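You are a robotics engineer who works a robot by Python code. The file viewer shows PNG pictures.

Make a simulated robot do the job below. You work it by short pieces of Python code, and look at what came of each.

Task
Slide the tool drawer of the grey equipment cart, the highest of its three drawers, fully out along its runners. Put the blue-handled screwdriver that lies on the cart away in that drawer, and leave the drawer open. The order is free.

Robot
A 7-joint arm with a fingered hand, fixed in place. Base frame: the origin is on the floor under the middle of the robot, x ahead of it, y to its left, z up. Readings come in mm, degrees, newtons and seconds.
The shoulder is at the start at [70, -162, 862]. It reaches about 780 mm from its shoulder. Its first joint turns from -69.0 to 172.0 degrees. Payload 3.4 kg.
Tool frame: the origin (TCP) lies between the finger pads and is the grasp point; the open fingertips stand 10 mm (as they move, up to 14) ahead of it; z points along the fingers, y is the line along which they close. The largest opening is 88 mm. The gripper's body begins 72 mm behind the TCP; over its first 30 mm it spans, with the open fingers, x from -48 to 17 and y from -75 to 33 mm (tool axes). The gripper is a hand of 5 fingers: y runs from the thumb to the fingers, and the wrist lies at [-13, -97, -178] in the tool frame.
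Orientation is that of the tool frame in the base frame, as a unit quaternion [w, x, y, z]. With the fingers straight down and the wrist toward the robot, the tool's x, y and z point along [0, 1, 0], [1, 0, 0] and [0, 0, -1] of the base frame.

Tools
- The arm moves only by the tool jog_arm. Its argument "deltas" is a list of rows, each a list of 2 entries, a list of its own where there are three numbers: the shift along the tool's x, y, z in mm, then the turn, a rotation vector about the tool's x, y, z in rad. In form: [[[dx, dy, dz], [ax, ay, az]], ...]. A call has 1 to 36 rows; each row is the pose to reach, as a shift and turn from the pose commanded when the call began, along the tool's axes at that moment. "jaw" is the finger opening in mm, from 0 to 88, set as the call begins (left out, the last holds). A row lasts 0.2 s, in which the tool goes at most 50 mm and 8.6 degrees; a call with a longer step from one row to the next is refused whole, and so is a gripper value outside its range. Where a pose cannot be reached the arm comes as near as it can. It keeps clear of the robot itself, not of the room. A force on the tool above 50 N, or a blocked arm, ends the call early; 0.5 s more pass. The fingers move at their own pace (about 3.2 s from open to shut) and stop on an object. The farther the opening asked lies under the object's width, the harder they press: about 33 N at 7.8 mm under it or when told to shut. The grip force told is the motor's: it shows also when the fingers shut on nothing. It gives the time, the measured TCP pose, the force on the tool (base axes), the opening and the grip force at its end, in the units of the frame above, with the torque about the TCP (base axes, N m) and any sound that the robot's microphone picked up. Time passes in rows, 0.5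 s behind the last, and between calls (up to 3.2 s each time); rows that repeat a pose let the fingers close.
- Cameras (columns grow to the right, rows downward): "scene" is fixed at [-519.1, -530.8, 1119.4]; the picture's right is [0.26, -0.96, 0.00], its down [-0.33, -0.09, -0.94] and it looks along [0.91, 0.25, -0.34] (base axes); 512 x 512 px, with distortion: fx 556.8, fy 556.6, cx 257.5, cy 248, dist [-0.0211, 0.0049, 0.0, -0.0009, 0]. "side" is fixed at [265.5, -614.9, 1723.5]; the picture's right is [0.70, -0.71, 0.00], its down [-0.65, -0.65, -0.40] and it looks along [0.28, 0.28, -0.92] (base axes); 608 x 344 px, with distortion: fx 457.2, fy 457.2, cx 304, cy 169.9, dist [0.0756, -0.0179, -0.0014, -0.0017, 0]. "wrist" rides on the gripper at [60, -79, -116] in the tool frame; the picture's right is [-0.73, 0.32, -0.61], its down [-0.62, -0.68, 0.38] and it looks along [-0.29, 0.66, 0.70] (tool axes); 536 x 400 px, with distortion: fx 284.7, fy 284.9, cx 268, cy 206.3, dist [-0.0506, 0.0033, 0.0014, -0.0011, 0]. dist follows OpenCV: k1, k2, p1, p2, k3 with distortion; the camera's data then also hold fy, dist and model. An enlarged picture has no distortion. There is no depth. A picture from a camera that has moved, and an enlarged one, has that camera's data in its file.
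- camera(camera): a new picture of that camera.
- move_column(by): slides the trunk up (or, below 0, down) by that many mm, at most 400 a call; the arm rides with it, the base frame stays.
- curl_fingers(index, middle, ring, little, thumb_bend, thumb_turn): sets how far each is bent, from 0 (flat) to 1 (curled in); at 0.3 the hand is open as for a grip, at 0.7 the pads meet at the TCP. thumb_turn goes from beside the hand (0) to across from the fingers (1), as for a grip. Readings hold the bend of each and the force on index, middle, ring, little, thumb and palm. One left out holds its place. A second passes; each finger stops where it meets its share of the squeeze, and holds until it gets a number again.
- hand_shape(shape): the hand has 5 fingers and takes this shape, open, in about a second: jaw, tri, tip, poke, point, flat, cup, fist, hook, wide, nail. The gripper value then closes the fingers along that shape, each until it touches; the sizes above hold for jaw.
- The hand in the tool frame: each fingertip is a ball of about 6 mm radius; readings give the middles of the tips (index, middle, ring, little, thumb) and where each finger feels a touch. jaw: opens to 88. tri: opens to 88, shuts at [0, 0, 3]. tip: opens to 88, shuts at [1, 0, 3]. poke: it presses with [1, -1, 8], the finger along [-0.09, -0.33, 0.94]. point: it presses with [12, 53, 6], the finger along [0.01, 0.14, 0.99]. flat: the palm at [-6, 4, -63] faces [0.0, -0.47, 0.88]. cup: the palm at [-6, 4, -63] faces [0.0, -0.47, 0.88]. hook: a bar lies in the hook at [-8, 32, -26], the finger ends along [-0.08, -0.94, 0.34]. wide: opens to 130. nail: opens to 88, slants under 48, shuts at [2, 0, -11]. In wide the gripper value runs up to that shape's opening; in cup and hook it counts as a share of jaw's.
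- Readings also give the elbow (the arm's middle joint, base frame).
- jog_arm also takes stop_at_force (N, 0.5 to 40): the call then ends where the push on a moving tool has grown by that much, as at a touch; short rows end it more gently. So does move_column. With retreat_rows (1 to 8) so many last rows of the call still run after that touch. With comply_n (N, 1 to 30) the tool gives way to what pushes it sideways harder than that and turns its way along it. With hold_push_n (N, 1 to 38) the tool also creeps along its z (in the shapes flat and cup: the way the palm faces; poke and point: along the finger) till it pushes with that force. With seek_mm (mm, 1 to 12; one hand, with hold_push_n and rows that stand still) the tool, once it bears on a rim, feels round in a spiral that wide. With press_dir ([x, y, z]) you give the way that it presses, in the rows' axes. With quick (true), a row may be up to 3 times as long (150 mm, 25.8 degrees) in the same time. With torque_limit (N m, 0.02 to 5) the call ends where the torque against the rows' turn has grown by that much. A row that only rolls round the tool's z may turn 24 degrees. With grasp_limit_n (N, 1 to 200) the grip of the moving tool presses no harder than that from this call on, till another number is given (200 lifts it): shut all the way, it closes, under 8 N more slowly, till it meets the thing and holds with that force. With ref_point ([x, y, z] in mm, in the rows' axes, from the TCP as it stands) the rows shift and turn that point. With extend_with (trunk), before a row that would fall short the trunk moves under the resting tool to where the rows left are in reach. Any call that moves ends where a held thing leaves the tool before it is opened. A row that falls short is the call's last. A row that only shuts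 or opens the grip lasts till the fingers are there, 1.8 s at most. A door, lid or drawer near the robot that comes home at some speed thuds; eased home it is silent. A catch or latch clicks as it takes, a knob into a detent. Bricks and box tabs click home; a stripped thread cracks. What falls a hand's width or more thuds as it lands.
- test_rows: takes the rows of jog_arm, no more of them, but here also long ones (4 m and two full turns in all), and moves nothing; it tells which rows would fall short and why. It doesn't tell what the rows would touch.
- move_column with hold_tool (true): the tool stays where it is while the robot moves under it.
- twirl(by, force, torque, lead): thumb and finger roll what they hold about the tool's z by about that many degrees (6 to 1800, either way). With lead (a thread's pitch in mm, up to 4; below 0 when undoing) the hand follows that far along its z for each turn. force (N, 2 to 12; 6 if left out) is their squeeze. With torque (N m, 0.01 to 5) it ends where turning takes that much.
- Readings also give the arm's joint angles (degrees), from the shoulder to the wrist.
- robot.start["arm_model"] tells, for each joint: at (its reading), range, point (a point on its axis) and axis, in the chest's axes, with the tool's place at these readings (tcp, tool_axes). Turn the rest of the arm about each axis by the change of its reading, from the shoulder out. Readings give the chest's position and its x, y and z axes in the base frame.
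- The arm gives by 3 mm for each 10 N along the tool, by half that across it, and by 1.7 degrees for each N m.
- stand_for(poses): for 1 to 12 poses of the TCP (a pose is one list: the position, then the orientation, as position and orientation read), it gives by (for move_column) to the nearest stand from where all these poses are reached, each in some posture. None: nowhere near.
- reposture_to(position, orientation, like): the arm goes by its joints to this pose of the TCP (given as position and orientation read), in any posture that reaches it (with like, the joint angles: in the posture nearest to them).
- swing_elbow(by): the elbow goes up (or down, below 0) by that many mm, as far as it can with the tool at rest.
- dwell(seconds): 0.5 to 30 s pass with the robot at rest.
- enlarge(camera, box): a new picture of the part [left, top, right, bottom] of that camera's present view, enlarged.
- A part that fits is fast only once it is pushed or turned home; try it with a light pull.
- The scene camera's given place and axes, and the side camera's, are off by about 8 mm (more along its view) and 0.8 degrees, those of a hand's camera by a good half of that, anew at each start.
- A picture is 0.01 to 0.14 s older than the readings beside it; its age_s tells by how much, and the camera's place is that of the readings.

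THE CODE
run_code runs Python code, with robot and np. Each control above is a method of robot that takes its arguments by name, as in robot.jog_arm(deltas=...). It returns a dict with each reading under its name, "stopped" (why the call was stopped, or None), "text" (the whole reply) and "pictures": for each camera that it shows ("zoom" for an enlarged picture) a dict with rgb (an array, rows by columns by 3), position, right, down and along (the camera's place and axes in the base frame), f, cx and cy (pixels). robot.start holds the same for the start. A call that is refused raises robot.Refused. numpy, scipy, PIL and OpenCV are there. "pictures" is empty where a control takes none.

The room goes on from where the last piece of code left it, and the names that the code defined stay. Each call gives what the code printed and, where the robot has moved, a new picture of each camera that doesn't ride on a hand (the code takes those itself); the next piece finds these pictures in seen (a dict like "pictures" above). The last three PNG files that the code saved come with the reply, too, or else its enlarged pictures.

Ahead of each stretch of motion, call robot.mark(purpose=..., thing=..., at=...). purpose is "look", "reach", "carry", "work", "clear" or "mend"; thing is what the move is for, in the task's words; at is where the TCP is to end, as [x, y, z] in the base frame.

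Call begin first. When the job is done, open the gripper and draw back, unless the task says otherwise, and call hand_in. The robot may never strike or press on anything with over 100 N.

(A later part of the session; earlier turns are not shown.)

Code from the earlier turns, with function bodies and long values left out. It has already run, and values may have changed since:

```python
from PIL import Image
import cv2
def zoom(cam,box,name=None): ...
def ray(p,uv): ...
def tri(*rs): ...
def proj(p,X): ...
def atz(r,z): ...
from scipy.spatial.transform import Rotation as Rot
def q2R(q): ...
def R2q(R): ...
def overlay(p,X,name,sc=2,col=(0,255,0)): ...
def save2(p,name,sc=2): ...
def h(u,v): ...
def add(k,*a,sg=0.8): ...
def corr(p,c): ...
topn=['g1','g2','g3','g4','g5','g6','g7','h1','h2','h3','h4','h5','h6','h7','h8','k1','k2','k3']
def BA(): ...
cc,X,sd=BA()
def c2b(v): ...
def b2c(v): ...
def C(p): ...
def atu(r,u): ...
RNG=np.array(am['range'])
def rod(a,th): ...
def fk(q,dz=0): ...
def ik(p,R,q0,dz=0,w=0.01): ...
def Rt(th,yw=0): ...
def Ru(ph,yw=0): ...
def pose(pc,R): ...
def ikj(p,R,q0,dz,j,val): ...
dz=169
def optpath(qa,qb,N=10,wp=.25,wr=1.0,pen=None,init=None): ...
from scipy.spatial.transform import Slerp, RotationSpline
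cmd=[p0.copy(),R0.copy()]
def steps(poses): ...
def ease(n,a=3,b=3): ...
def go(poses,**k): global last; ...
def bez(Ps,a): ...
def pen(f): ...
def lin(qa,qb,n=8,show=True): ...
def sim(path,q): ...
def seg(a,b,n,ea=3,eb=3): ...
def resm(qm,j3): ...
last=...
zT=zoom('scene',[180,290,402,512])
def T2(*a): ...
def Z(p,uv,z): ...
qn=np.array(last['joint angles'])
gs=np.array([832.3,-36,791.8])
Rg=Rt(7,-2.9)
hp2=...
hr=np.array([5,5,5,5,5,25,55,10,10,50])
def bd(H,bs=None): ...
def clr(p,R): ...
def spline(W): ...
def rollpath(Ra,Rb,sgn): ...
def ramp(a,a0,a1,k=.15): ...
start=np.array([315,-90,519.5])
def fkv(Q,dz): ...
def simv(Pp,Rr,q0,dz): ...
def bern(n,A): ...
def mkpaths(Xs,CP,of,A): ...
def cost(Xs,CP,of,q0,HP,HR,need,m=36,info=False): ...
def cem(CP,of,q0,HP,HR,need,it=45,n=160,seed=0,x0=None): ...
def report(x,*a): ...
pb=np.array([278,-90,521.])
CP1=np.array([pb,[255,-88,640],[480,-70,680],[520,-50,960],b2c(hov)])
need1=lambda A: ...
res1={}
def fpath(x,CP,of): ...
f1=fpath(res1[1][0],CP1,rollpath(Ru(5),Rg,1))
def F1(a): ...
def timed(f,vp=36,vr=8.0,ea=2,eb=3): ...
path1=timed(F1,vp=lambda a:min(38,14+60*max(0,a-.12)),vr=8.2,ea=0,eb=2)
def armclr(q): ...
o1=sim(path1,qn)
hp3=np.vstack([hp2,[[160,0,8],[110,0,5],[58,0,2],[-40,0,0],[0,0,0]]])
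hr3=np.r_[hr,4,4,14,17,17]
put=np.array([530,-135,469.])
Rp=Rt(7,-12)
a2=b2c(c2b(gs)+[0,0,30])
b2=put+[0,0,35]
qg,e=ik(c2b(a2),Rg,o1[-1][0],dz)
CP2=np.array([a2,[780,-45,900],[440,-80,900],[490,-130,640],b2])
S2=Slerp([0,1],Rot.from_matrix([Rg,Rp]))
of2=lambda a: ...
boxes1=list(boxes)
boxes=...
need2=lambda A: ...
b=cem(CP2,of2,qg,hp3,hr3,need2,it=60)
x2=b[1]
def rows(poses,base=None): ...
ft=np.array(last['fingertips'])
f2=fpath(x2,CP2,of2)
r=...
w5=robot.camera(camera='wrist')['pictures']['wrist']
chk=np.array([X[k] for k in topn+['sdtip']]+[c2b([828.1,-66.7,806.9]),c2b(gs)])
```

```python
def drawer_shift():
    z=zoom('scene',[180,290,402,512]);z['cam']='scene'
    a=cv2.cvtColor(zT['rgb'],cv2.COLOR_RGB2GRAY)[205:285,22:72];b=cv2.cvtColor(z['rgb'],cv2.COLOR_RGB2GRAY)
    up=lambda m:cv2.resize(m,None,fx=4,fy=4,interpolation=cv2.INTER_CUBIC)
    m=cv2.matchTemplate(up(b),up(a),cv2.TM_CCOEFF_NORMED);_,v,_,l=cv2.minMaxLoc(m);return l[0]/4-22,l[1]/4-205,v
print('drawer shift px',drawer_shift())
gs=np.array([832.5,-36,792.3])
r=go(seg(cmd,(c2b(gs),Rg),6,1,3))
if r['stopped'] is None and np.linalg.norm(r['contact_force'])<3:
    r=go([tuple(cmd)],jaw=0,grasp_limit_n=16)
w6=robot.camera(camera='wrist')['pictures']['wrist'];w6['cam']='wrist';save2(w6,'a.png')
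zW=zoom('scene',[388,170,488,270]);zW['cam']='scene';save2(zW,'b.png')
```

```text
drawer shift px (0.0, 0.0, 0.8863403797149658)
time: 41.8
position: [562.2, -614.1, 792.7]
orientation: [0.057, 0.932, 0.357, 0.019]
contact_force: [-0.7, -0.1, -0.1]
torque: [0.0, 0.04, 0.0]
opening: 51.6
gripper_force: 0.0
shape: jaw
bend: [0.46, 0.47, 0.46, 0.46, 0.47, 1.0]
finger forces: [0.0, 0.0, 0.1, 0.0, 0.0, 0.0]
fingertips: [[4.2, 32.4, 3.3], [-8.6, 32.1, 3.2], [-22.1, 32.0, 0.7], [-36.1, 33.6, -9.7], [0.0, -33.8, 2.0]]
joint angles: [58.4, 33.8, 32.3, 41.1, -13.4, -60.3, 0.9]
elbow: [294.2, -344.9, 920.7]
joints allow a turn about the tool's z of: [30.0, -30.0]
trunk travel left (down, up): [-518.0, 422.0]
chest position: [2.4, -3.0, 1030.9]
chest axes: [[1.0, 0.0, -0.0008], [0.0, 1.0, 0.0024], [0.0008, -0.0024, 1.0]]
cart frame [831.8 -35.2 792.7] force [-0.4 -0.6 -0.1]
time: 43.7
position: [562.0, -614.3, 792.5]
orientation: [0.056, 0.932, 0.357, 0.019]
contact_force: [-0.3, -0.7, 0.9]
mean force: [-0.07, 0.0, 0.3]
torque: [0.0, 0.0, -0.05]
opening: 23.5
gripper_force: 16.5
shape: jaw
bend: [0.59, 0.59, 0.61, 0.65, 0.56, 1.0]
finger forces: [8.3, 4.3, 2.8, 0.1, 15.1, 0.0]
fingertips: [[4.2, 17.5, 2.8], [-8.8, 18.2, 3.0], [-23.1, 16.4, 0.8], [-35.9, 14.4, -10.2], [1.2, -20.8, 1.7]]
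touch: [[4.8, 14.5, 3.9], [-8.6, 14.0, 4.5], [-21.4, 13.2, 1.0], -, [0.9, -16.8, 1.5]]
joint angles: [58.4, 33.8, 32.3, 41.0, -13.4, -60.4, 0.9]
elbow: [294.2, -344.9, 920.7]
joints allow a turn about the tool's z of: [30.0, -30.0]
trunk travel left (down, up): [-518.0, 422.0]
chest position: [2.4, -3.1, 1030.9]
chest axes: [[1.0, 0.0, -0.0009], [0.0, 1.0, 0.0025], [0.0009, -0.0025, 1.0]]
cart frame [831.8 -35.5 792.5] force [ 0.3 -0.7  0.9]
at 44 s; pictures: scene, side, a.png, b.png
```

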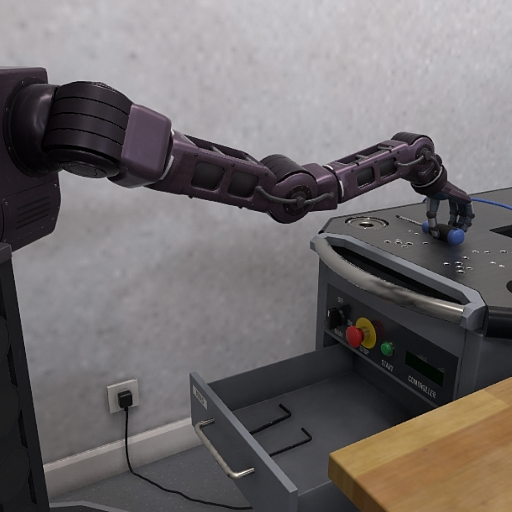

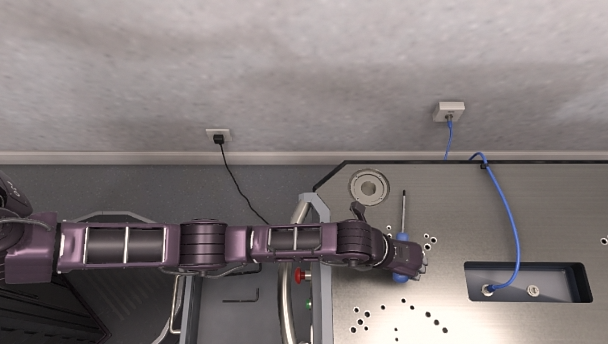

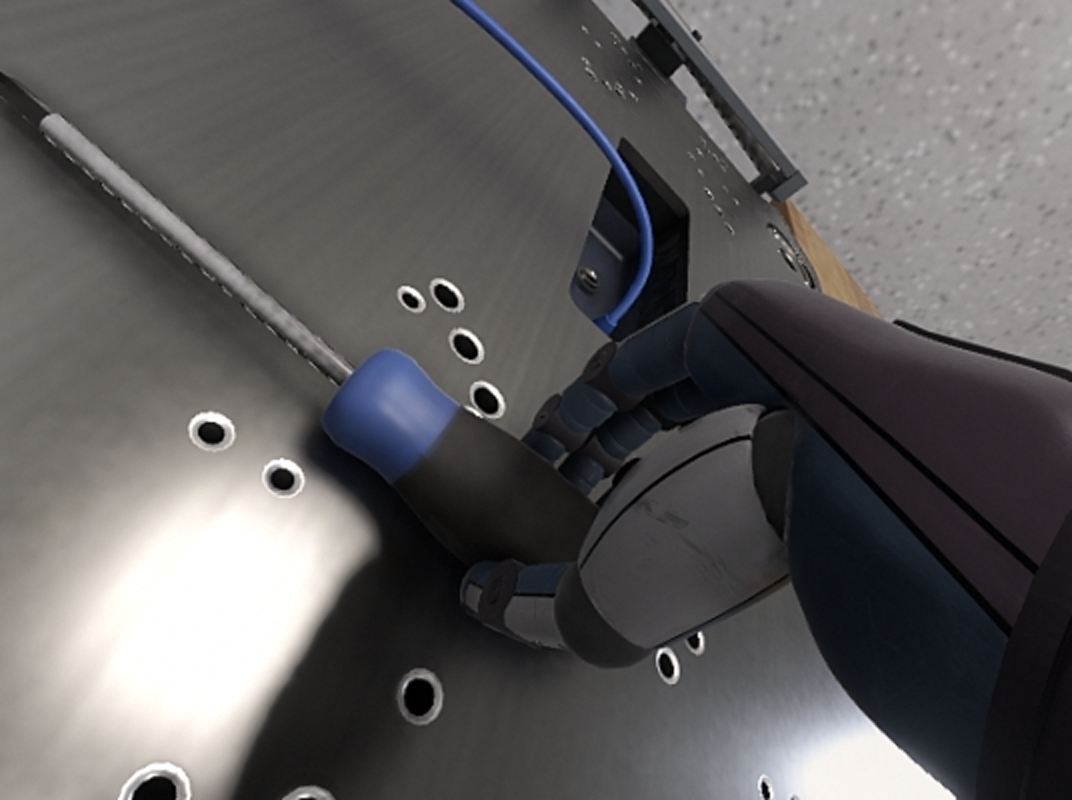

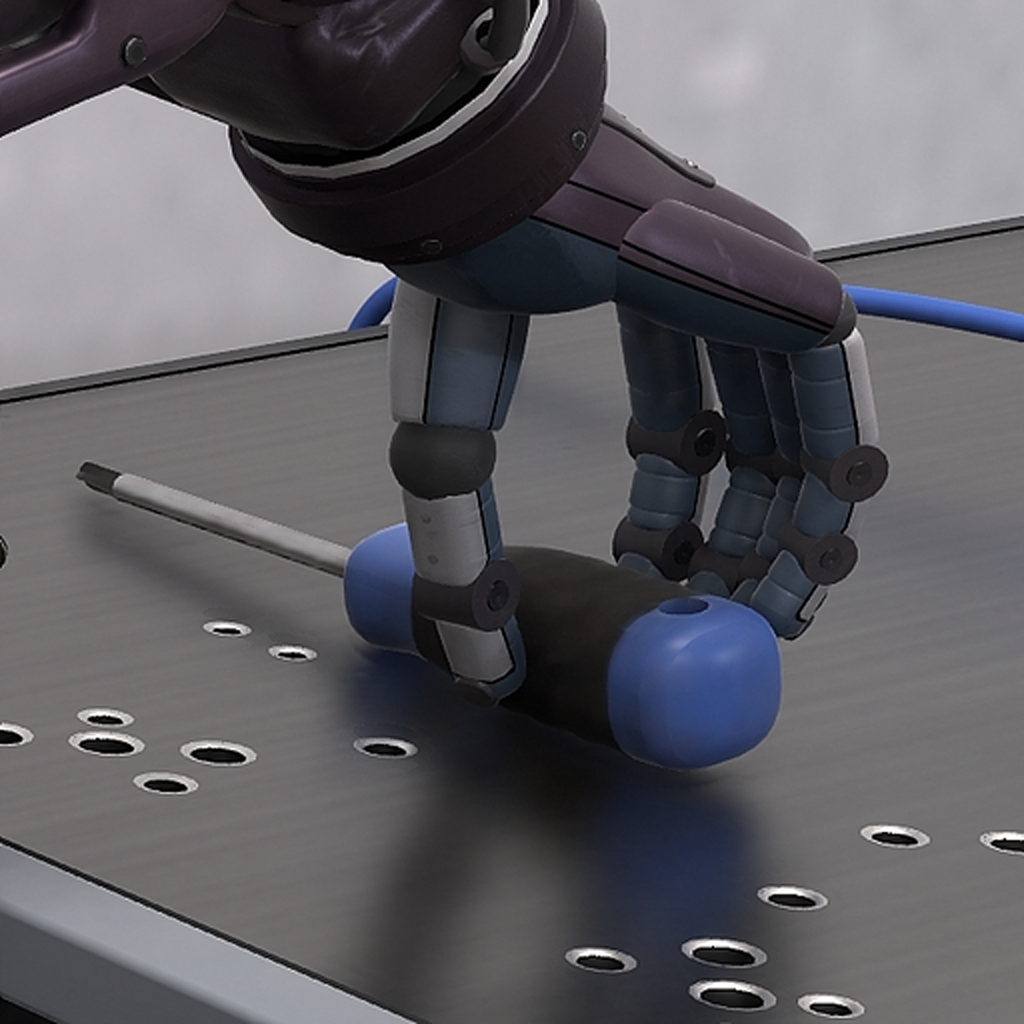

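```python
qn=np.array(last['joint angles'])
hp3=np.vstack([hp2,[[160,10,9],[110,6,6],[58,2,3],[-40,-4,0],[0,-1,0]]])
put=np.array([532,-135,470.]);Rp=Rt(7,-8)
a2=gs+[-2,0,24];b2=put+[0,0,25]
qg,e=ik(c2b(a2),Rg,qn,dz)
CP2=np.array([a2,[800,-45,900],[440,-80,900],[490,-130,640],b2])
S2=Slerp([0,1],Rot.from_matrix([Rg,Rp]))
need2=lambda A:np.minimum(35,np.minimum(15+200*A,15+200*(1-A)))
keep=RNG[1,0];RNG[1,0]=-5
b=min([cem(CP2,of2,qg,hp3,hr3,need2,it=70,seed=k) for k in range(2)],key=lambda b:b[0]);x2=b[1];print(b[0]);report(x2,CP2,of2,qg,hp3,hr3,need2)
RNG[1,0]=keep
f2=fpath(x2,CP2,of2)
def F2(a):
    if a<.1: return c2b(gs+(a2-gs)*a/.1),Rg
    if a>.95: return c2b(b2+np.array([0,0,-13])*(a-.95)/.05),Rp
    return f2((a-.1)/.85)
path2=timed(F2,vp=lambda a:min(30,12+100*max(0,a-.1),12+120*(1-a)),vr=6,ea=1,eb=1);print(len(path2),steps(path2))
for (p,R),(q,e) in zip(path2,sim(path2,qn)): print(b2c(p),q,round(e),round(clr(p,R).min()),round(armclr(q)),'tip',b2c(R@hp3[-5]+p),'tilt',round(np.degrees(np.arccos(-R[2,2]))))
print(robot.test_rows(deltas=rows(path2[:35]+[(c2b(put-[0,0,6]),Rp)]))['text'])
```

```text
1009.2817102771124
L [668.9] ang [108.3] JL [251.9] lim [0.3] cp [0.8]
[830.5 -36.  816.3] [ 59.9  34.   31.9  43.6 -13.4 -63.8   0.1] 22 [ 295.4 -348.   927.5]
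[799.8 -41.5 838.5] [ 41.2  24.4  35.2  77.6 -17.  -62.6   6.6] 35 [ 267.3 -305.5  839.6]
[737.  -56.4 857. ] [ 24.4  17.   39.9 103.9 -12.8 -57.1   6.7] 47 [ 208.7 -270.7  775.7]
[662.9 -75.9 864.5] [  7.2  11.7  45.4 122.9  -1.6 -49.8   6.3] 49 [ 126.  -245.4  737.2]
[593.1 -96.1 855.6] [-10.8   7.3  50.9 133.9  11.7 -40.5   7.1] 39 [  29.7 -224.1  729.2]
[ 538.9 -114.   826.4] [-27.3   3.5  53.3 137.4  22.9 -30.6   7.6] 36 [ -56.9 -205.   750.3]
[ 506.6 -127.6  775.1] [-37.8   1.9  51.4 134.9  28.7 -25.8   7. ] 34 [-105.8 -195.8  776.5]
[ 497.6 -135.6  701.3] [-37.8   2.   48.  127.7  27.7 -30.2   6.6] 35 [-104.7 -194.9  775.7]
[ 508.8 -137.9  606.8] [-27.7   2.   45.5 113.6  19.3 -38.3   6.7] 65 [ -56.8 -194.4  748.9]
[ 532. -135.  495.] [-10.7   2.   46.9  87.7   3.  -38.2   8.9] 19 [  30.7 -194.5  724.6]
30 (np.float64(29.432845390960082), np.float64(5.882357102253037))
[832.  -36.  798.2] [ 58.5  34.1  32.5  41.6 -12.9 -61.    0.3] 0 4 97 tip [851.1 123.2 790.5] tilt 7
[831.  -36.  809.9] [ 59.1  34.   32.3  43.3 -13.  -63.1  -0. ] 0 16 102 tip [850.1 123.2 802.2] tilt 7
[829.2 -36.  819.1] [ 56.9  32.6  32.5  49.1 -13.9 -64.3   1.2] 0 24 97 tip [852.  122.7 810.5] tilt 9
[822.6 -36.9 825.8] [ 51.1  29.4  33.7  59.9 -15.6 -64.2   3.6] 0 27 83 tip [852.6 120.6 816.4] tilt 15
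[811.1 -39.1 833.1] [ 45.4  26.3  35.   70.5 -16.8 -63.4   5.1] 0 32 71 tip [846.2 117.3 824.5] tilt 20
[794.3 -42.7 840.7] [ 39.5  23.2  36.5  81.  -17.  -62.1   5.9] 0 36 66 tip [832.3 113.1 834.3] tilt 26
[772.6 -47.7 848.2] [ 33.4  20.2  38.2  91.2 -16.  -60.2   5.9] 0 41 65 tip [811.1 108.1 844.8] tilt 32
[747.1 -53.9 854.9] [ 27.   17.5  40.  100.8 -13.6 -57.9   5.7] 0 45 71 tip [783.7 102.4 854.8] tilt 37
[719.1 -61.  860.1] [ 20.5  15.1  41.9 109.5 -10.1 -55.4   5.4] 0 47 81 tip [751.8  96.2 863.2] tilt 42
[690.8 -68.4 863.4] [ 13.9  13.1  43.9 116.9  -5.7 -52.7   5.2] 0 49 91 tip [718.2  89.7 869.1] tilt 46
[662.4 -76.  864.5] [  7.2  11.4  46.1 123.1  -0.8 -49.7   5.4] 0 49 103 tip [683.8  82.9 872.3] tilt 50
[634.1 -84.  863.2] [  0.2   9.7  48.3 128.3   4.5 -46.4   5.7] 0 47 117 tip [648.8  75.6 872.6] tilt 52
[606.2 -92.1 858.9] [ -7.2   8.   50.5 132.4   9.9 -42.5   6.2] 0 42 134 tip [614.   67.9 869.4] tilt 54
[ 579.2 -100.5  850.8] [-14.9   6.2  52.4 135.3  15.4 -38.1   6.7] 0 35 151 tip [580.2  59.7 862.1] tilt 54
[ 554.  -108.7  838.1] [-22.7   4.5  53.5 137.   20.6 -33.4   7. ] 0 37 169 tip [548.9  51.3 850. ] tilt 54
[ 532.3 -116.5  819.9] [-29.8   3.1  53.6 137.3  25.  -29.2   7.1] 0 51 183 tip [522.4  43.3 832.3] tilt 51
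[ 515.8 -123.2  796.6] [-35.3   2.2  52.8 136.3  28.1 -26.3   6.9] 0 43 192 tip [502.9  36.3 809.5] tilt 48
[ 505.  -128.5  769.8] [-38.6   1.9  51.4 134.4  29.6 -25.6   6.6] 0 34 196 tip [491.5  31.  783. ] tilt 44
[ 499.3 -132.3  741.2] [-39.5   1.9  50.  131.9  29.9 -26.7   6.3] 0 36 193 tip [487.3  27.3 754.3] tilt 40
[ 497.5 -134.9  711.9] [-38.7   2.   48.7 128.8  29.  -28.9   6.2] 0 36 179 tip [488.4  24.9 724.5] tilt 35
[ 498.5 -136.6  682.6] [-36.6   2.   47.6 125.3  27.2 -31.8   6.2] 0 34 163 tip [493.4  23.5 694.1] tilt 30
[ 501.5 -137.5  653.3] [-33.8   2.1  46.7 121.2  24.7 -34.6   6.3] 0 48 147 tip [501.2  22.7 663.1] tilt 26
[ 505.7 -137.9  624.2] [-30.3   2.1  46.  116.6  21.7 -37.    6.4] 0 60 129 tip [510.9  22.4 631.8] tilt 22
[ 510.8 -137.8  595.7] [-26.6   2.1  45.6 111.5  18.4 -38.8   6.7] 0 70 111 tip [521.7  22.3 600.6] tilt 18
[ 516.  -137.4  569.8] [-22.9   2.1  45.4 106.3  15.  -39.7   7. ] 0 67 94 tip [532.3  22.3 572. ] tilt 15
[ 520.9 -136.8  546.5] [-19.4   2.1  45.5 101.1  11.7 -40.    7.5] 0 54 80 tip [542.4  22.3 545.7] tilt 12
[ 525.5 -136.2  525.3] [-16.1   2.1  45.8  96.    8.4 -39.6   8. ] 0 45 67 tip [551.7  22.2 521.8] tilt 10
[ 529.6 -135.4  506. ] [-13.    2.2  46.3  90.9   5.3 -38.8   8.7] 0 29 54 tip [560.3  22.  499.8] tilt 8
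[ 532.  -135.   488.7] [-10.8   2.4  46.7  86.    3.2 -36.7   9.1] 0 12 41 tip [565.2  21.9 481. ] tilt 7
[ 532. -135.  482.] [-10.5   2.5  46.6  84.2   3.1 -35.2   9.1] 0 6 36 tip [565.2  21.9 474.3] tilt 7
every row is in reach
fingertips at the last pose, as now bent (base frame): [[295.0, -484.0, 463.0], [284.0, -492.0, 463.0], [271.0, -499.0, 465.0], [259.0, -504.0, 476.0], [268.0, -455.0, 459.0]]
at 44 s; pictures: scene, side
```

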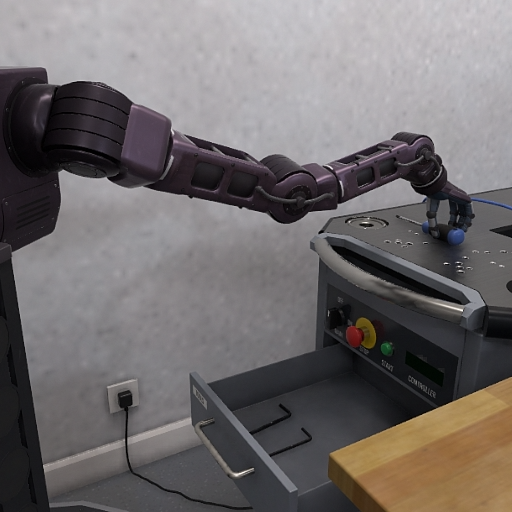

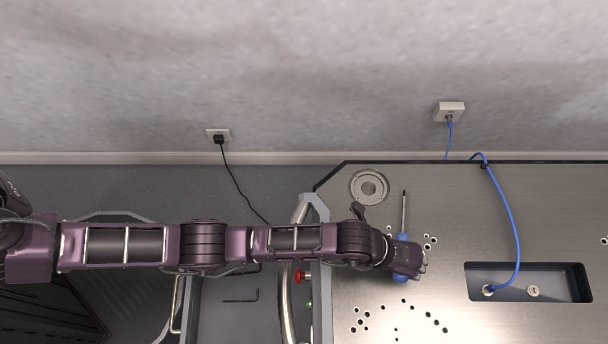

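```python
cost0=cost
def cost(Xs,*a,info=False,**k):
    o=cost0(Xs,*a,info=True,**k)
    if info: return o
    L,An,JL,lim,cp,Q,cl,Pp,EL=o
    d=bd(EL.reshape(-1,3),[([-300,-142,0],[-62,142,900])]).reshape(len(Xs),-1)
    return L+1.5*An+.7*JL+3*lim+cp+(np.maximum(0,105-d)**2).sum(1)+3*(np.maximum(0,3-Q[:,:,1])**2).sum(1)
b=min([cem(CP2,of2,qg,hp3,hr3,need2,it=70,seed=k) for k in range(2)],key=lambda b:b[0]);x2=b[1];print(b[0]);report(x2,CP2,of2,qg,hp3,hr3,need2)
f2=fpath(x2,CP2,of2)
path2=timed(F2,vp=lambda a:min(30,12+100*max(0,a-.1),12+120*(1-a)),vr=6,ea=1,eb=1);print(len(path2),steps(path2))
for (p,R),(q,e) in zip(path2,sim(path2,qn)): print(b2c(p),q,round(e),round(clr(p,R).min()),round(armclr(q)),'tip',b2c(R@hp3[-5]+p),'tilt',round(np.degrees(np.arccos(-R[2,2]))))
print(robot.test_rows(deltas=rows(path2[:35]+[(c2b(put-[0,0,6]),Rp)]))['text'])
```

```text
1054.6868567653553
L [676.9] ang [124.7] JL [270.6] lim [0.1] cp [0.9]
[830.5 -36.  816.3] [ 59.9  34.   31.9  43.6 -13.4 -63.8   0.1] 22 [ 295.4 -348.   927.5]
[799.1 -42.4 840.9] [ 39.4  22.8  32.2  78.6 -26.9 -59.3  15.4] 35 [ 264.8 -296.6  830.8]
[737.1 -58.5 860.6] [ 21.4  16.6  35.5 103.4 -26.  -50.6  17.9] 48 [ 196.9 -266.8  768. ]
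[663.4 -79.5 867.6] [  1.6  14.4  40.6 121.9 -13.2 -42.9  18.4] 51 [  98.7 -257.9  737. ]
[ 593.  -101.5  856.5] [-19.3  13.4  47.  133.1   1.9 -35.4  21.1] 40 [ -10.6 -254.7  745.3]
[ 537.  -121.3  824.1] [-37.6  11.9  50.7 137.2  13.8 -28.9  23.8] 36 [ -98.5 -248.2  783.8]
[ 502.1 -136.2  769.4] [-47.9  11.9  49.2 135.8  20.4 -29.1  25.2] 35 [-139.5 -247.8  817.2]
[ 491.2 -144.2  693.6] [-46.2  13.4  44.2 129.1  20.5 -38.   26.2] 35 [-130.6 -253.9  811.3]
[ 502.9 -144.   600.3] [-34.6  13.6  37.6 114.2  13.4 -46.   27.2] 62 [ -80.6 -252.6  774.2]
[ 532. -135.  495.] [-17.8  10.1  34.6  87.7  -1.8 -38.   29.3] 19 [  -0.8 -233.4  736.8]
31 (np.float64(29.99388506217702), np.float64(5.996770886622628))
[832.  -36.  798.3] [ 58.6  34.1  32.5  41.6 -12.9 -61.    0.3] 0 4 97 tip [851.1 123.2 790.6] tilt 7
[831.  -36.  810.2] [ 59.2  34.   32.3  43.3 -13.  -63.1  -0. ] 0 16 102 tip [850.1 123.2 802.5] tilt 7
[829.5 -36.1 818.6] [ 57.1  32.5  32.2  48.6 -14.7 -64.2   1.9] 0 23 97 tip [853.8 122.4 808.9] tilt 9
[825.7 -36.6 823.6] [ 52.6  29.7  32.3  57.  -18.3 -63.6   6. ] 0 25 85 tip [859.8 119.8 811. ] tilt 14
[819.2 -37.9 829.3] [ 48.1  27.   32.5  64.8 -21.9 -62.4   9.5] 0 28 74 tip [861.8 116.3 815.2] tilt 20
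[809.4 -40.  835.6] [ 43.5  24.3  32.9  72.7 -25.1 -60.7  12.4] 0 32 66 tip [858.8 112.1 821.7] tilt 25
[795.7 -43.2 842.5] [ 38.5  21.6  33.5  80.7 -27.5 -58.4  14.5] 0 36 61 tip [849.5 107.5 830. ] tilt 31
[777.4 -47.8 849.6] [ 32.8  19.1  34.5  89.2 -28.5 -55.5  15.7] 0 40 59 tip [832.6 102.6 839.8] tilt 37
[754.  -53.9 856.7] [ 26.3  16.9  35.7  98.1 -27.4 -52.2  16.2] 0 45 60 tip [807.1  97.5 850.1] tilt 43
[726.  -61.5 862.6] [ 18.9  15.3  37.2 106.9 -23.9 -48.9  16.3] 0 48 67 tip [773.3  91.9 859.1] tilt 48
[697.4 -69.5 866.4] [ 11.2  14.4  38.9 114.5 -19.  -46.   16.5] 0 50 78 tip [736.6  86.2 865. ] tilt 52
[668.6 -77.9 867.6] [  3.2  14.   40.9 121.  -13.3 -43.2  17. ] 0 51 90 tip [698.4  79.9 867.8] tilt 55
[639.9 -86.6 866.2] [ -5.   13.8  43.2 126.4  -7.3 -40.4  18. ] 0 49 107 tip [659.6  72.8 867.2] tilt 56
[611.7 -95.5 861.7] [-13.5  13.4  45.8 130.8  -1.2 -37.4  19.3] 0 45 127 tip [621.1  64.8 863.3] tilt 56
[ 584.3 -104.4  853.4] [-22.2  12.9  48.3 134.1   4.8 -34.1  20.7] 0 36 147 tip [584.   56.1 855.6] tilt 55
[ 558.7 -113.3  840.7] [-30.6  12.2  50.2 136.2  10.3 -30.9  22. ] 0 36 165 tip [549.9  47.  843.9] tilt 53
[ 535.9 -121.7  823.1] [-38.2  11.6  51.1 137.1  15.  -28.5  23.1] 0 49 181 tip [520.9  38.1 827.8] tilt 49
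[ 517.4 -129.2  800.8] [-44.1  11.4  51.  137.   18.7 -27.5  23.9] 0 43 191 tip [499.   30.2 807.3] tilt 44
[ 504.  -135.2  774.7] [-47.7  11.6  49.9 136.   21.1 -28.4  24.4] 0 34 194 tip [485.2  24.  782.9] tilt 39
[ 495.7 -139.7  746.3] [-48.9  12.1  48.2 134.1  22.2 -31.1  24.7] 0 36 192 tip [479.3  19.8 755.6] tilt 33
[ 491.8 -142.7  716.7] [-48.   12.7  46.2 131.5  22.1 -34.7  25.1] 0 36 184 tip [479.8  17.1 726.3] tilt 28
[ 491.3 -144.5  686.8] [-45.7  13.2  44.1 128.2  21.  -38.6  25.5] 0 35 172 tip [485.   15.7 695.6] tilt 22
[ 493.5 -145.1  656.9] [-42.5  13.6  41.8 124.1  19.1 -42.   25.9] 0 51 159 tip [493.5  15.3 664.1] tilt 18
[ 497.7 -144.9  627.2] [-38.6  13.6  39.7 119.2  16.6 -44.5  26.2] 0 57 145 tip [504.2  15.5 632.1] tilt 14
[ 503.4 -143.9  597.9] [-34.4  13.3  37.9 113.7  13.7 -45.8  26.5] 0 68 131 tip [516.5  16.1 600. ] tilt 11
[ 509.8 -142.3  571. ] [-30.3  12.8  36.4 107.9  10.5 -45.8  26.8] 0 61 110 tip [528.6  17.1 570.3] tilt 9
[ 516.3 -140.5  547. ] [-26.5  12.1  35.5 102.2   7.3 -44.6  27.1] 0 50 91 tip [539.9  18.3 543.9] tilt 7
[ 522.5 -138.4  525.5] [-23.   11.3  35.   96.6   4.1 -42.6  27.6] 0 42 74 tip [550.3  19.6 520.3] tilt 7
[ 528.4 -136.3  506.2] [-19.8  10.5  34.9  91.1   0.8 -39.9  28.2] 0 30 58 tip [559.7  21.  499.3] tilt 7
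[ 532.  -135.   488.8] [-17.4   9.9  35.   86.1  -1.7 -36.5  28.6] 0 13 43 tip [565.2  21.9 481.1] tilt 7
[ 532. -135.  482.] [-16.8   9.9  35.   84.2  -2.1 -35.1  28.7] 0 6 37 tip [565.2  21.9 474.3] tilt 7
every row is in reach
fingertips at the last pose, as now bent (base frame): [[295.0, -484.0, 463.0], [284.0, -492.0, 463.0], [271.0, -499.0, 465.0], [259.0, -504.0, 476.0], [268.0, -455.0, 459.0]]
at 44 s; pictures: scene, side
```

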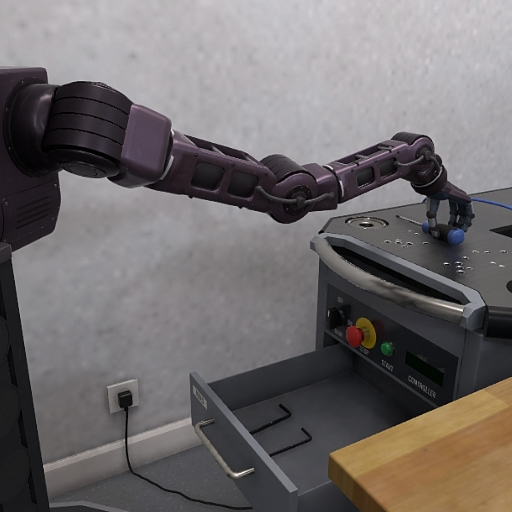

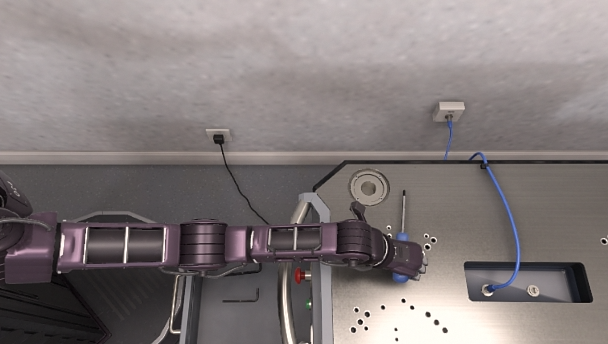

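```python
robot.mark(purpose='carry',thing='blue-handled screwdriver',at=[float(v) for v in c2b(put)])
r=go(path2)
w7=robot.camera(camera='wrist')['pictures']['wrist'];w7['cam']='wrist';save2(w7,'a.png')
zX=zoom('scene',[240,362,390,512]);zX['cam']='scene';save2(zX,'b.png')
zY=zoom('side',[130,214,360,344]);zY['cam']='side';save2(zY,'c.png')
```

```text
time: 51.0
position: [280.2, -472.2, 481.2]
orientation: [0.059, 0.946, 0.317, 0.018]
contact_force: [-0.2, -0.2, -0.4]
torque: [-0.03, 0.03, 0.01]
opening: 22.5
gripper_force: 16.6
shape: jaw
bend: [0.59, 0.59, 0.62, 0.65, 0.56, 1.0]
finger forces: [8.2, 4.2, 2.9, 0.3, 15.9, 0.0]
fingertips: [[6.4, 18.5, 3.5], [-8.8, 18.2, 3.0], [-24.1, 16.4, -0.1], [-35.5, 12.8, -10.7], [0.4, -21.3, 1.8]]
touch: [[5.7, 13.9, 3.0], [-8.8, 14.5, 4.6], [-19.7, 12.7, -0.5], [-35.3, 8.3, -9.0], [0.2, -18.0, 2.5]]
joint angles: [-17.6, 11.4, 32.6, 83.8, -3.9, -35.0, 32.9]
elbow: [3.0, -237.3, 738.4]
joints allow a turn about the tool's z of: [170.0, -150.0]
trunk travel left (down, up): [-518.0, 422.0]
chest position: [0.5, -1.9, 1032.5]
chest axes: [[1.0, 0.0, 0.0003], [0.0, 1.0, 0.002], [-0.0003, -0.002, 1.0]]
cart frame [ 532.3 -134.8  481.2] force [ 0.  -0.3 -0.4]
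at 51 s; pictures: scene, side, a.png, b.png, c.png
```

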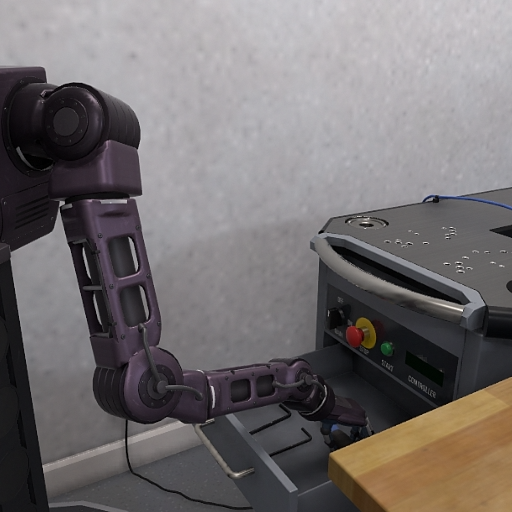

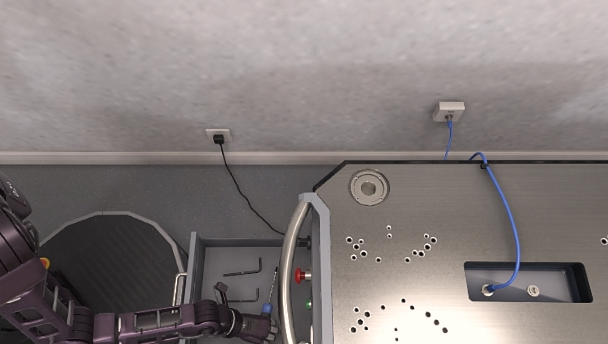

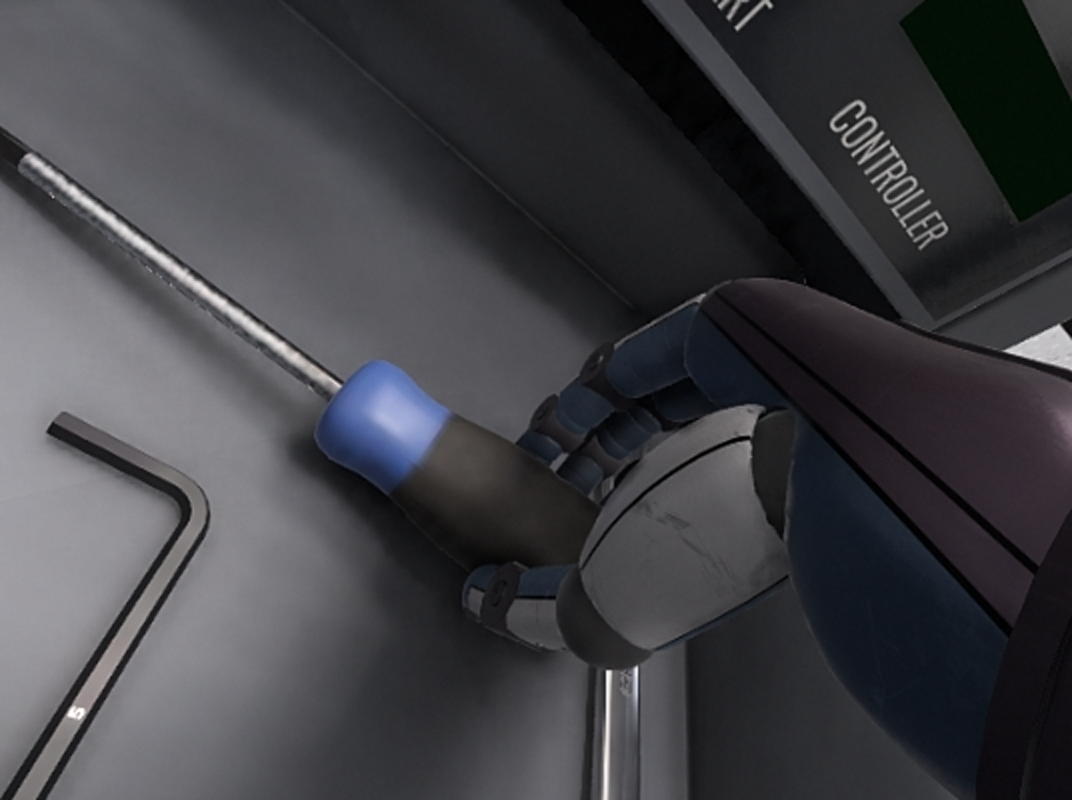

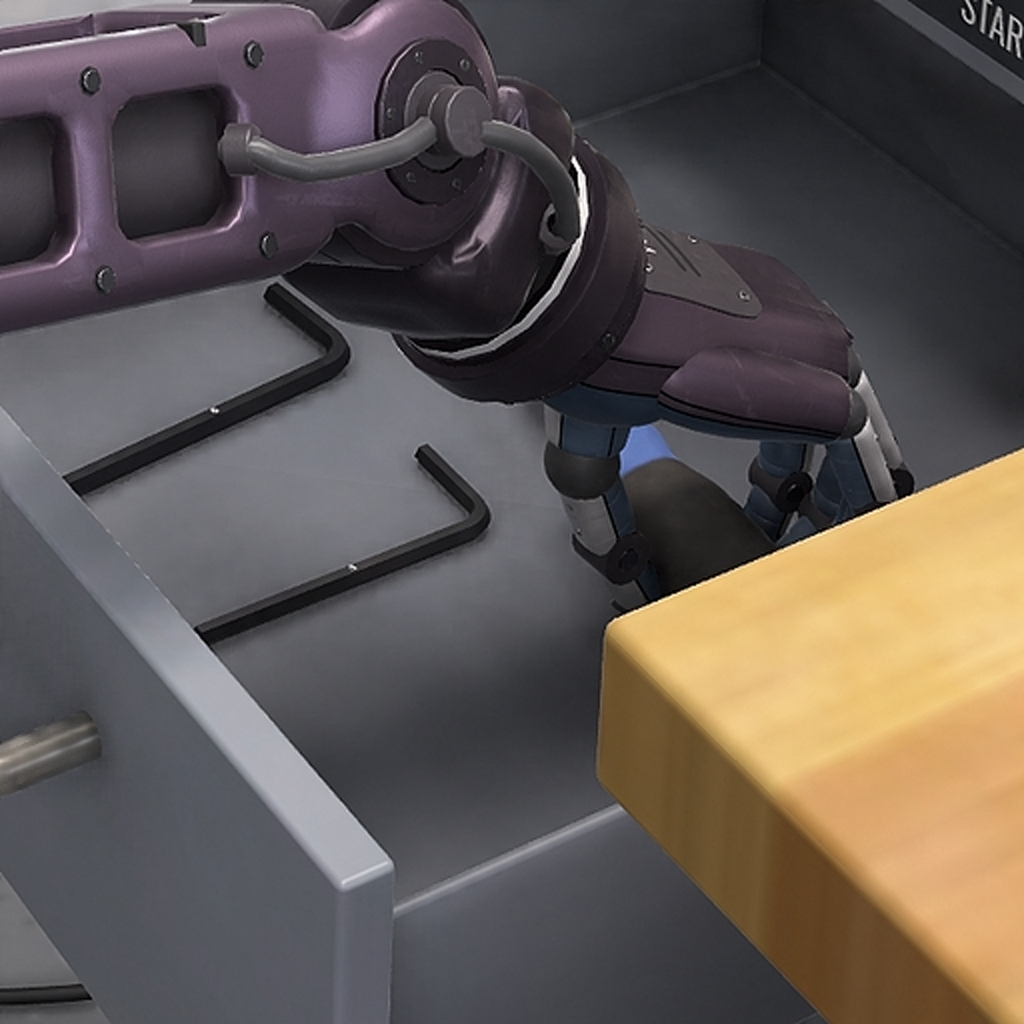

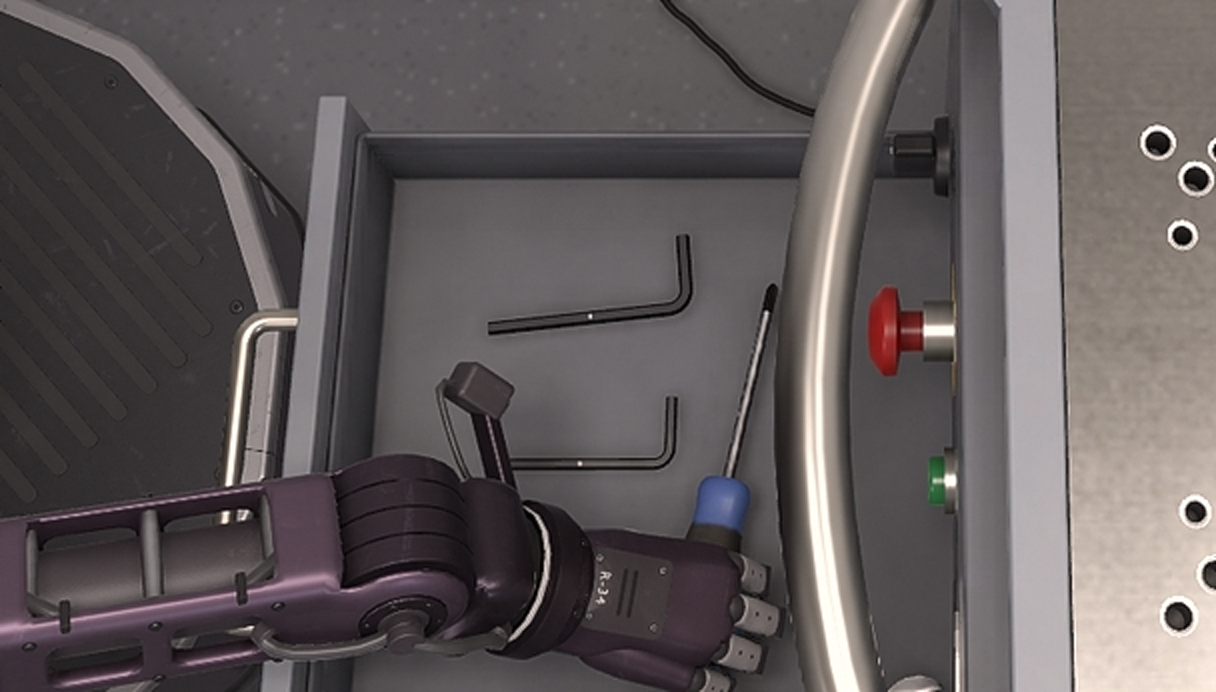

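```python
for uv in [(596,680),(640,680),(590,795),(642,795),(686,660),(688,795),(600,492)]: print(uv,Z(w7,h(*uv),456))
zZ=zoom('wrist',[240,200,400,400]);zZ['cam']='wrist'
im=np.clip(255*(zZ['rgb']/255.)**0.7*1.1,0,255).astype(np.uint8);Image.fromarray(cv2.resize(im,None,fx=2,fy=2,interpolation=cv2.INTER_CUBIC)).save('a.png')
print('band',T2(w7,h(24,162),zY,h(767,309)),'neck',T2(w7,h(338,392),zY,h(729,480)))
```

```text
(596, 680) [ 511.7 -187.8  456. ]
(640, 680) [ 518.3 -207.5  456. ]
(590, 795) [ 481.3 -189.   456. ]
(642, 795) [ 485.9 -209.9  456. ]
(686, 660) [ 533.4 -231.6  456. ]
(688, 795) [ 490.6 -231.2  456. ]
(600, 492) [ 579.8 -182.5  456. ]
band (array([556.6,   6.5, 461.8]), array([0.4, 0.4])) neck (array([540.1, -79.2, 472.6]), array([0.4, 0.4]))
at 51 s; pictures: a.png
```

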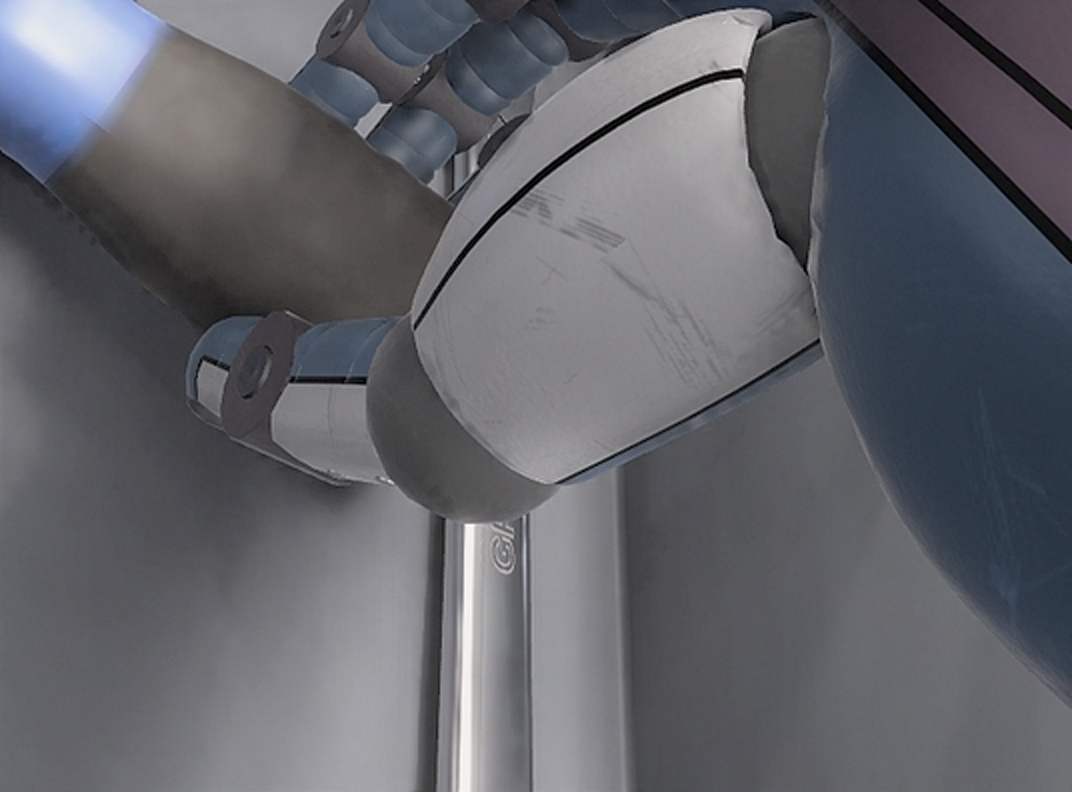

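```python
Rp2=Rp@rod(np.array([0,1.,0]),np.radians(3.6))
robot.mark(purpose='carry',thing='blue-handled screwdriver',at=[float(v) for v in c2b([535,-118,470])])
S3=Slerp([0,1],Rot.from_matrix([Rp,Rp2]))
pl=[(c2b(w),S3(a).as_matrix()) for w,a in [([533,-130,481.3],.3),([534,-125,480],.6),([534.7,-120.5,478],.85),([535,-118,475],1),([535,-118,472.5],1),([535,-118,470.5],1),([535,-118,468.5],1),([535,-118,466.5],1),([535,-118,464.5],1)]]
r=go(pl,stop_at_force=2.5)
w8=robot.camera(camera='wrist')['pictures']['wrist'];w8['cam']='wrist';save2(w8,'a.png')
```

```text
time: 53.2
position: [293.2, -462.2, 469.6]
orientation: [0.047, 0.946, 0.318, 0.048]
contact_force: [-1.2, -1.2, 0.7]
torque: [0.02, 0.03, 0.01]
opening: 22.5
gripper_force: 15.8
shape: jaw
bend: [0.59, 0.59, 0.61, 0.66, 0.56, 1.0]
finger forces: [8.2, 4.3, 3.4, 0.3, 15.9, 0.2]
fingertips: [[6.4, 18.5, 3.5], [-9.5, 17.5, 2.3], [-22.2, 15.9, 0.0], [-34.5, 13.8, -10.4], [0.4, -21.3, 1.8]]
touch: [[5.5, 14.3, 3.9], [-9.7, 13.8, 4.4], [-21.0, 12.9, -0.3], -, [0.1, -17.9, 2.4]]
joint angles: [-16.0, 11.7, 31.3, 79.9, -1.0, -31.2, 33.0]
elbow: [6.7, -240.8, 739.3]
joints allow a turn about the tool's z of: [150.0, -120.0]
trunk travel left (down, up): [-518.0, 422.0]
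chest position: [0.3, -1.6, 1032.5]
chest axes: [[1.0, 0.0, 0.0006], [0.0, 1.0, 0.0016], [-0.0006, -0.0016, 1.0]]
stopped in row 8: the force on the tool changed by as much as was asked; the commanded pose now lies on the row's line, as far along as the tool got
cart frame [ 534.4 -118.6  469.6] force [ 0.  -1.7  0.7]
at 53 s; pictures: scene, side, a.png
```

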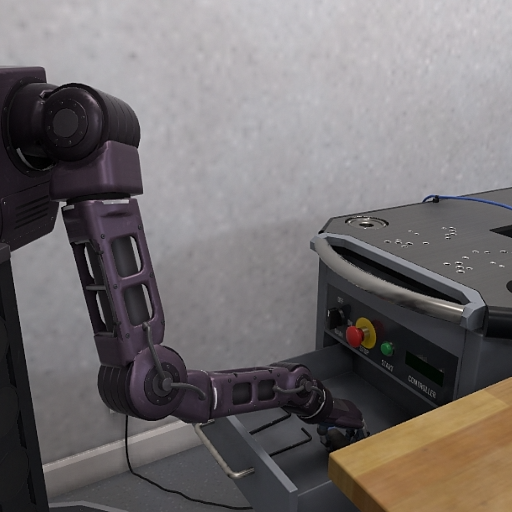

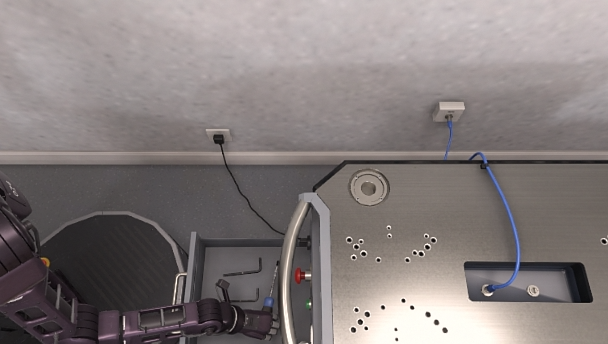

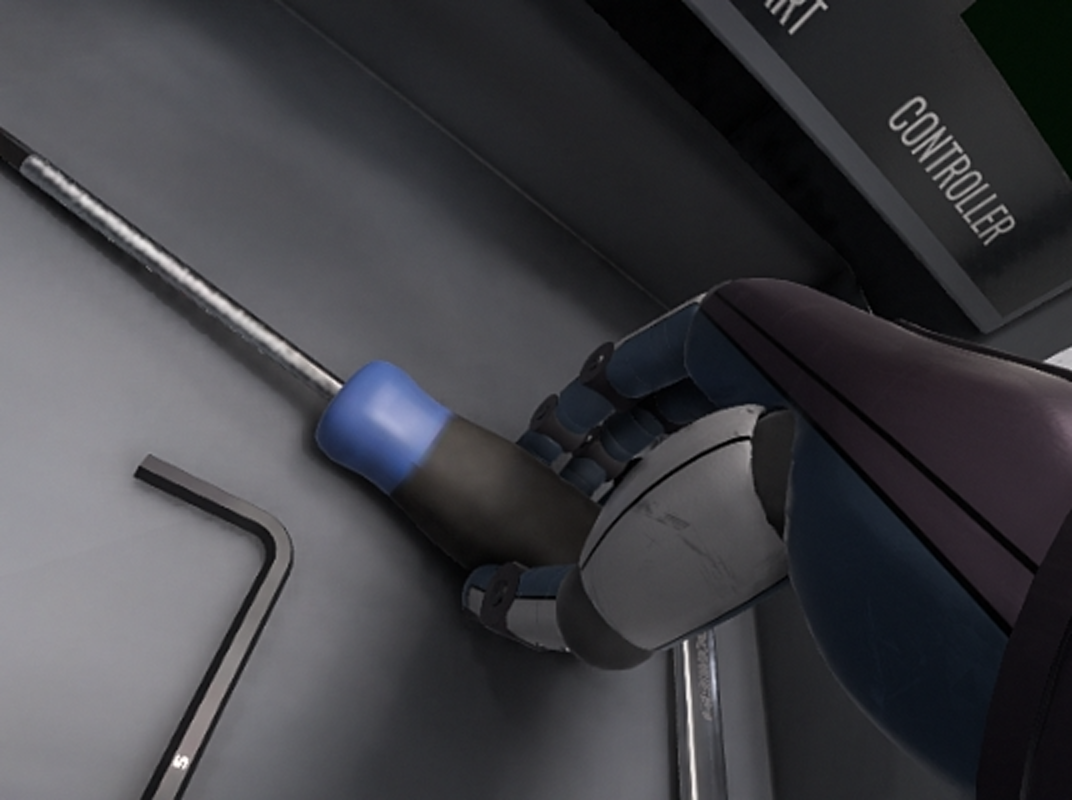

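```python
qn=np.array(last['joint angles']);a3=b2c(cmd[0]);end=np.array([485,-125,650.])
S4=Slerp([0,1],Rot.from_matrix([cmd[1],Rt(15,-8)]))
path3=[(c2b(bez([a3,a3+[-4,0,80],end],a)),S4(min(1,a)**2).as_matrix()) for a in ease(10,3,2)]
for (p,R),(q,e) in zip(path3,sim(path3,qn)): print(b2c(p),q,round(e),round(clr(p,R).min()),round(armclr(q)),fk(q,dz)[2][3])
t=robot.test_rows(deltas=rows(path3))['text'];print(t)
if t.startswith('every'):
    robot.mark(purpose='clear',thing='blue-handled screwdriver',at=[float(v) for v in c2b(end)])
    r=go([tuple(cmd)],jaw=52)
    if r['stopped'] is None and r['opening']>45:
        r=go(path3)
print('drawer shift px',drawer_shift())
w9=robot.camera(camera='wrist')['pictures']['wrist'];w9['cam']='wrist';save2(w9,'a.png')
zX=zoom('scene',[180,290,402,512]);zX['cam']='scene';save2(zX,'b.png')
zY=zoom('side',[130,214,360,344]);zY['cam']='side';save2(zY,'c.png')
```

```text
[ 534.  -118.6  475. ] [-17.   11.7  31.5  82.   -0.5 -32.5  33. ] 0 -1 31 [   6.7 -239.   737.2]
[ 533.1 -118.6  485.8] [-18.1  11.6  31.7  85.2  -0.1 -34.8  33. ] 0 10 40 [   1.1 -238.8  738.4]
[ 531.1 -118.8  502.4] [-19.6  11.4  32.1  90.1   0.4 -38.   33. ] 0 26 54 [  -7.1 -237.8  740.3]
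[ 527.1 -119.3  525.2] [-21.7  10.9  32.8  96.5   0.6 -42.1  33. ] 0 49 72 [ -17.9 -235.6  742.8]
[ 521.6 -120.   548.7] [-23.7  10.2  33.6 103.    0.5 -46.   33.1] 0 58 90 [ -28.5 -232.3  745.5]
[ 514.7 -120.9  572.9] [-25.8   9.3  34.5 109.4   0.  -49.5  33.2] 0 62 110 [ -39.2 -228.1  748.4]
[ 506.2 -122.   597.9] [-27.8   8.3  35.3 115.9  -0.7 -52.8  33.2] 0 66 129 [ -49.9 -222.8  751.6]
[ 496.4 -123.4  623.6] [-29.8   7.   36.2 122.4  -1.7 -55.7  33.1] 0 58 147 [ -60.7 -216.5  755.2]
[ 488.9 -124.4  641.1] [-31.2   6.1  36.7 126.8  -2.5 -57.6  33. ] 0 60 158 [ -67.9 -211.8  757.9]
[ 485. -125.  650.] [-32.    5.6  37.  129.   -2.9 -58.4  33. ] 0 60 164 [ -71.6 -209.3  759.3]
every row is in reach
fingertips at the last pose, as now bent (base frame): [[270.0, -443.0, 651.0], [257.0, -452.0, 652.0], [245.0, -458.0, 654.0], [233.0, -461.0, 664.0], [243.0, -416.0, 643.0]]
time: 54.4
position: [293.6, -462.3, 469.3]
orientation: [0.046, 0.946, 0.318, 0.049]
contact_force: [0.7, -0.1, -0.1]
mean force: [-0.63, 0.14, 0.39]
torque: [-0.02, 0.02, 0.02]
opening: 53.5
gripper_force: 0.1
shape: jaw
bend: [0.46, 0.46, 0.46, 0.47, 0.46, 1.0]
finger forces: [0.0, 0.0, 0.0, 0.0, 0.1, 0.0]
fingertips: [[5.1, 32.2, 3.2], [-8.9, 32.6, 3.7], [-23.1, 33.3, 0.9], [-35.8, 33.9, -9.7], [-0.2, -33.0, 3.4]]
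joint angles: [-16.0, 11.8, 31.3, 79.9, -0.9, -31.1, 33.1]
elbow: [6.7, -240.8, 739.3]
joints allow a turn about the tool's z of: [150.0, -120.0]
trunk travel left (down, up): [-518.0, 422.0]
chest position: [0.5, -1.8, 1032.5]
chest axes: [[1.0, 0.0, 0.0004], [0.0, 1.0, 0.0018], [-0.0004, -0.0018, 1.0]]
cart frame [ 534.7 -118.4  469.3] force [ 0.6  0.4 -0.1]
time: 56.9
position: [253.1, -431.9, 650.9]
orientation: [0.123, 0.94, 0.315, 0.045]
contact_force: [-0.1, 0.4, -0.1]
torque: [-0.01, 0.01, -0.02]
opening: 53.8
gripper_force: 0.1
shape: jaw
bend: [0.46, 0.46, 0.46, 0.47, 0.46, 1.0]
finger forces: [0.0, 0.0, 0.0, 0.0, 0.0, 0.1]
fingertips: [[5.1, 32.2, 3.2], [-8.9, 32.6, 3.7], [-23.1, 33.3, 0.9], [-35.8, 33.9, -9.7], [-0.2, -33.0, 3.4]]
joint angles: [-37.4, 13.3, 31.5, 128.9, -6.0, -58.8, 45.7]
elbow: [-90.5, -250.0, 781.6]
joints allow a turn about the tool's z of: [50.0, -50.0]
trunk travel left (down, up): [-518.0, 422.0]
chest position: [0.1, -1.8, 1032.4]
chest axes: [[1.0, 0.0, 0.0008], [0.0, 1.0, 0.0018], [-0.0008, -0.0018, 1.0]]
cart frame [ 484.6 -125.6  650.9] force [-0.4  0.2 -0.1]
drawer shift px (0.0, 0.0, 0.8286625742912292)
at 57 s; pictures: scene, side, a.png, b.png, c.png
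```

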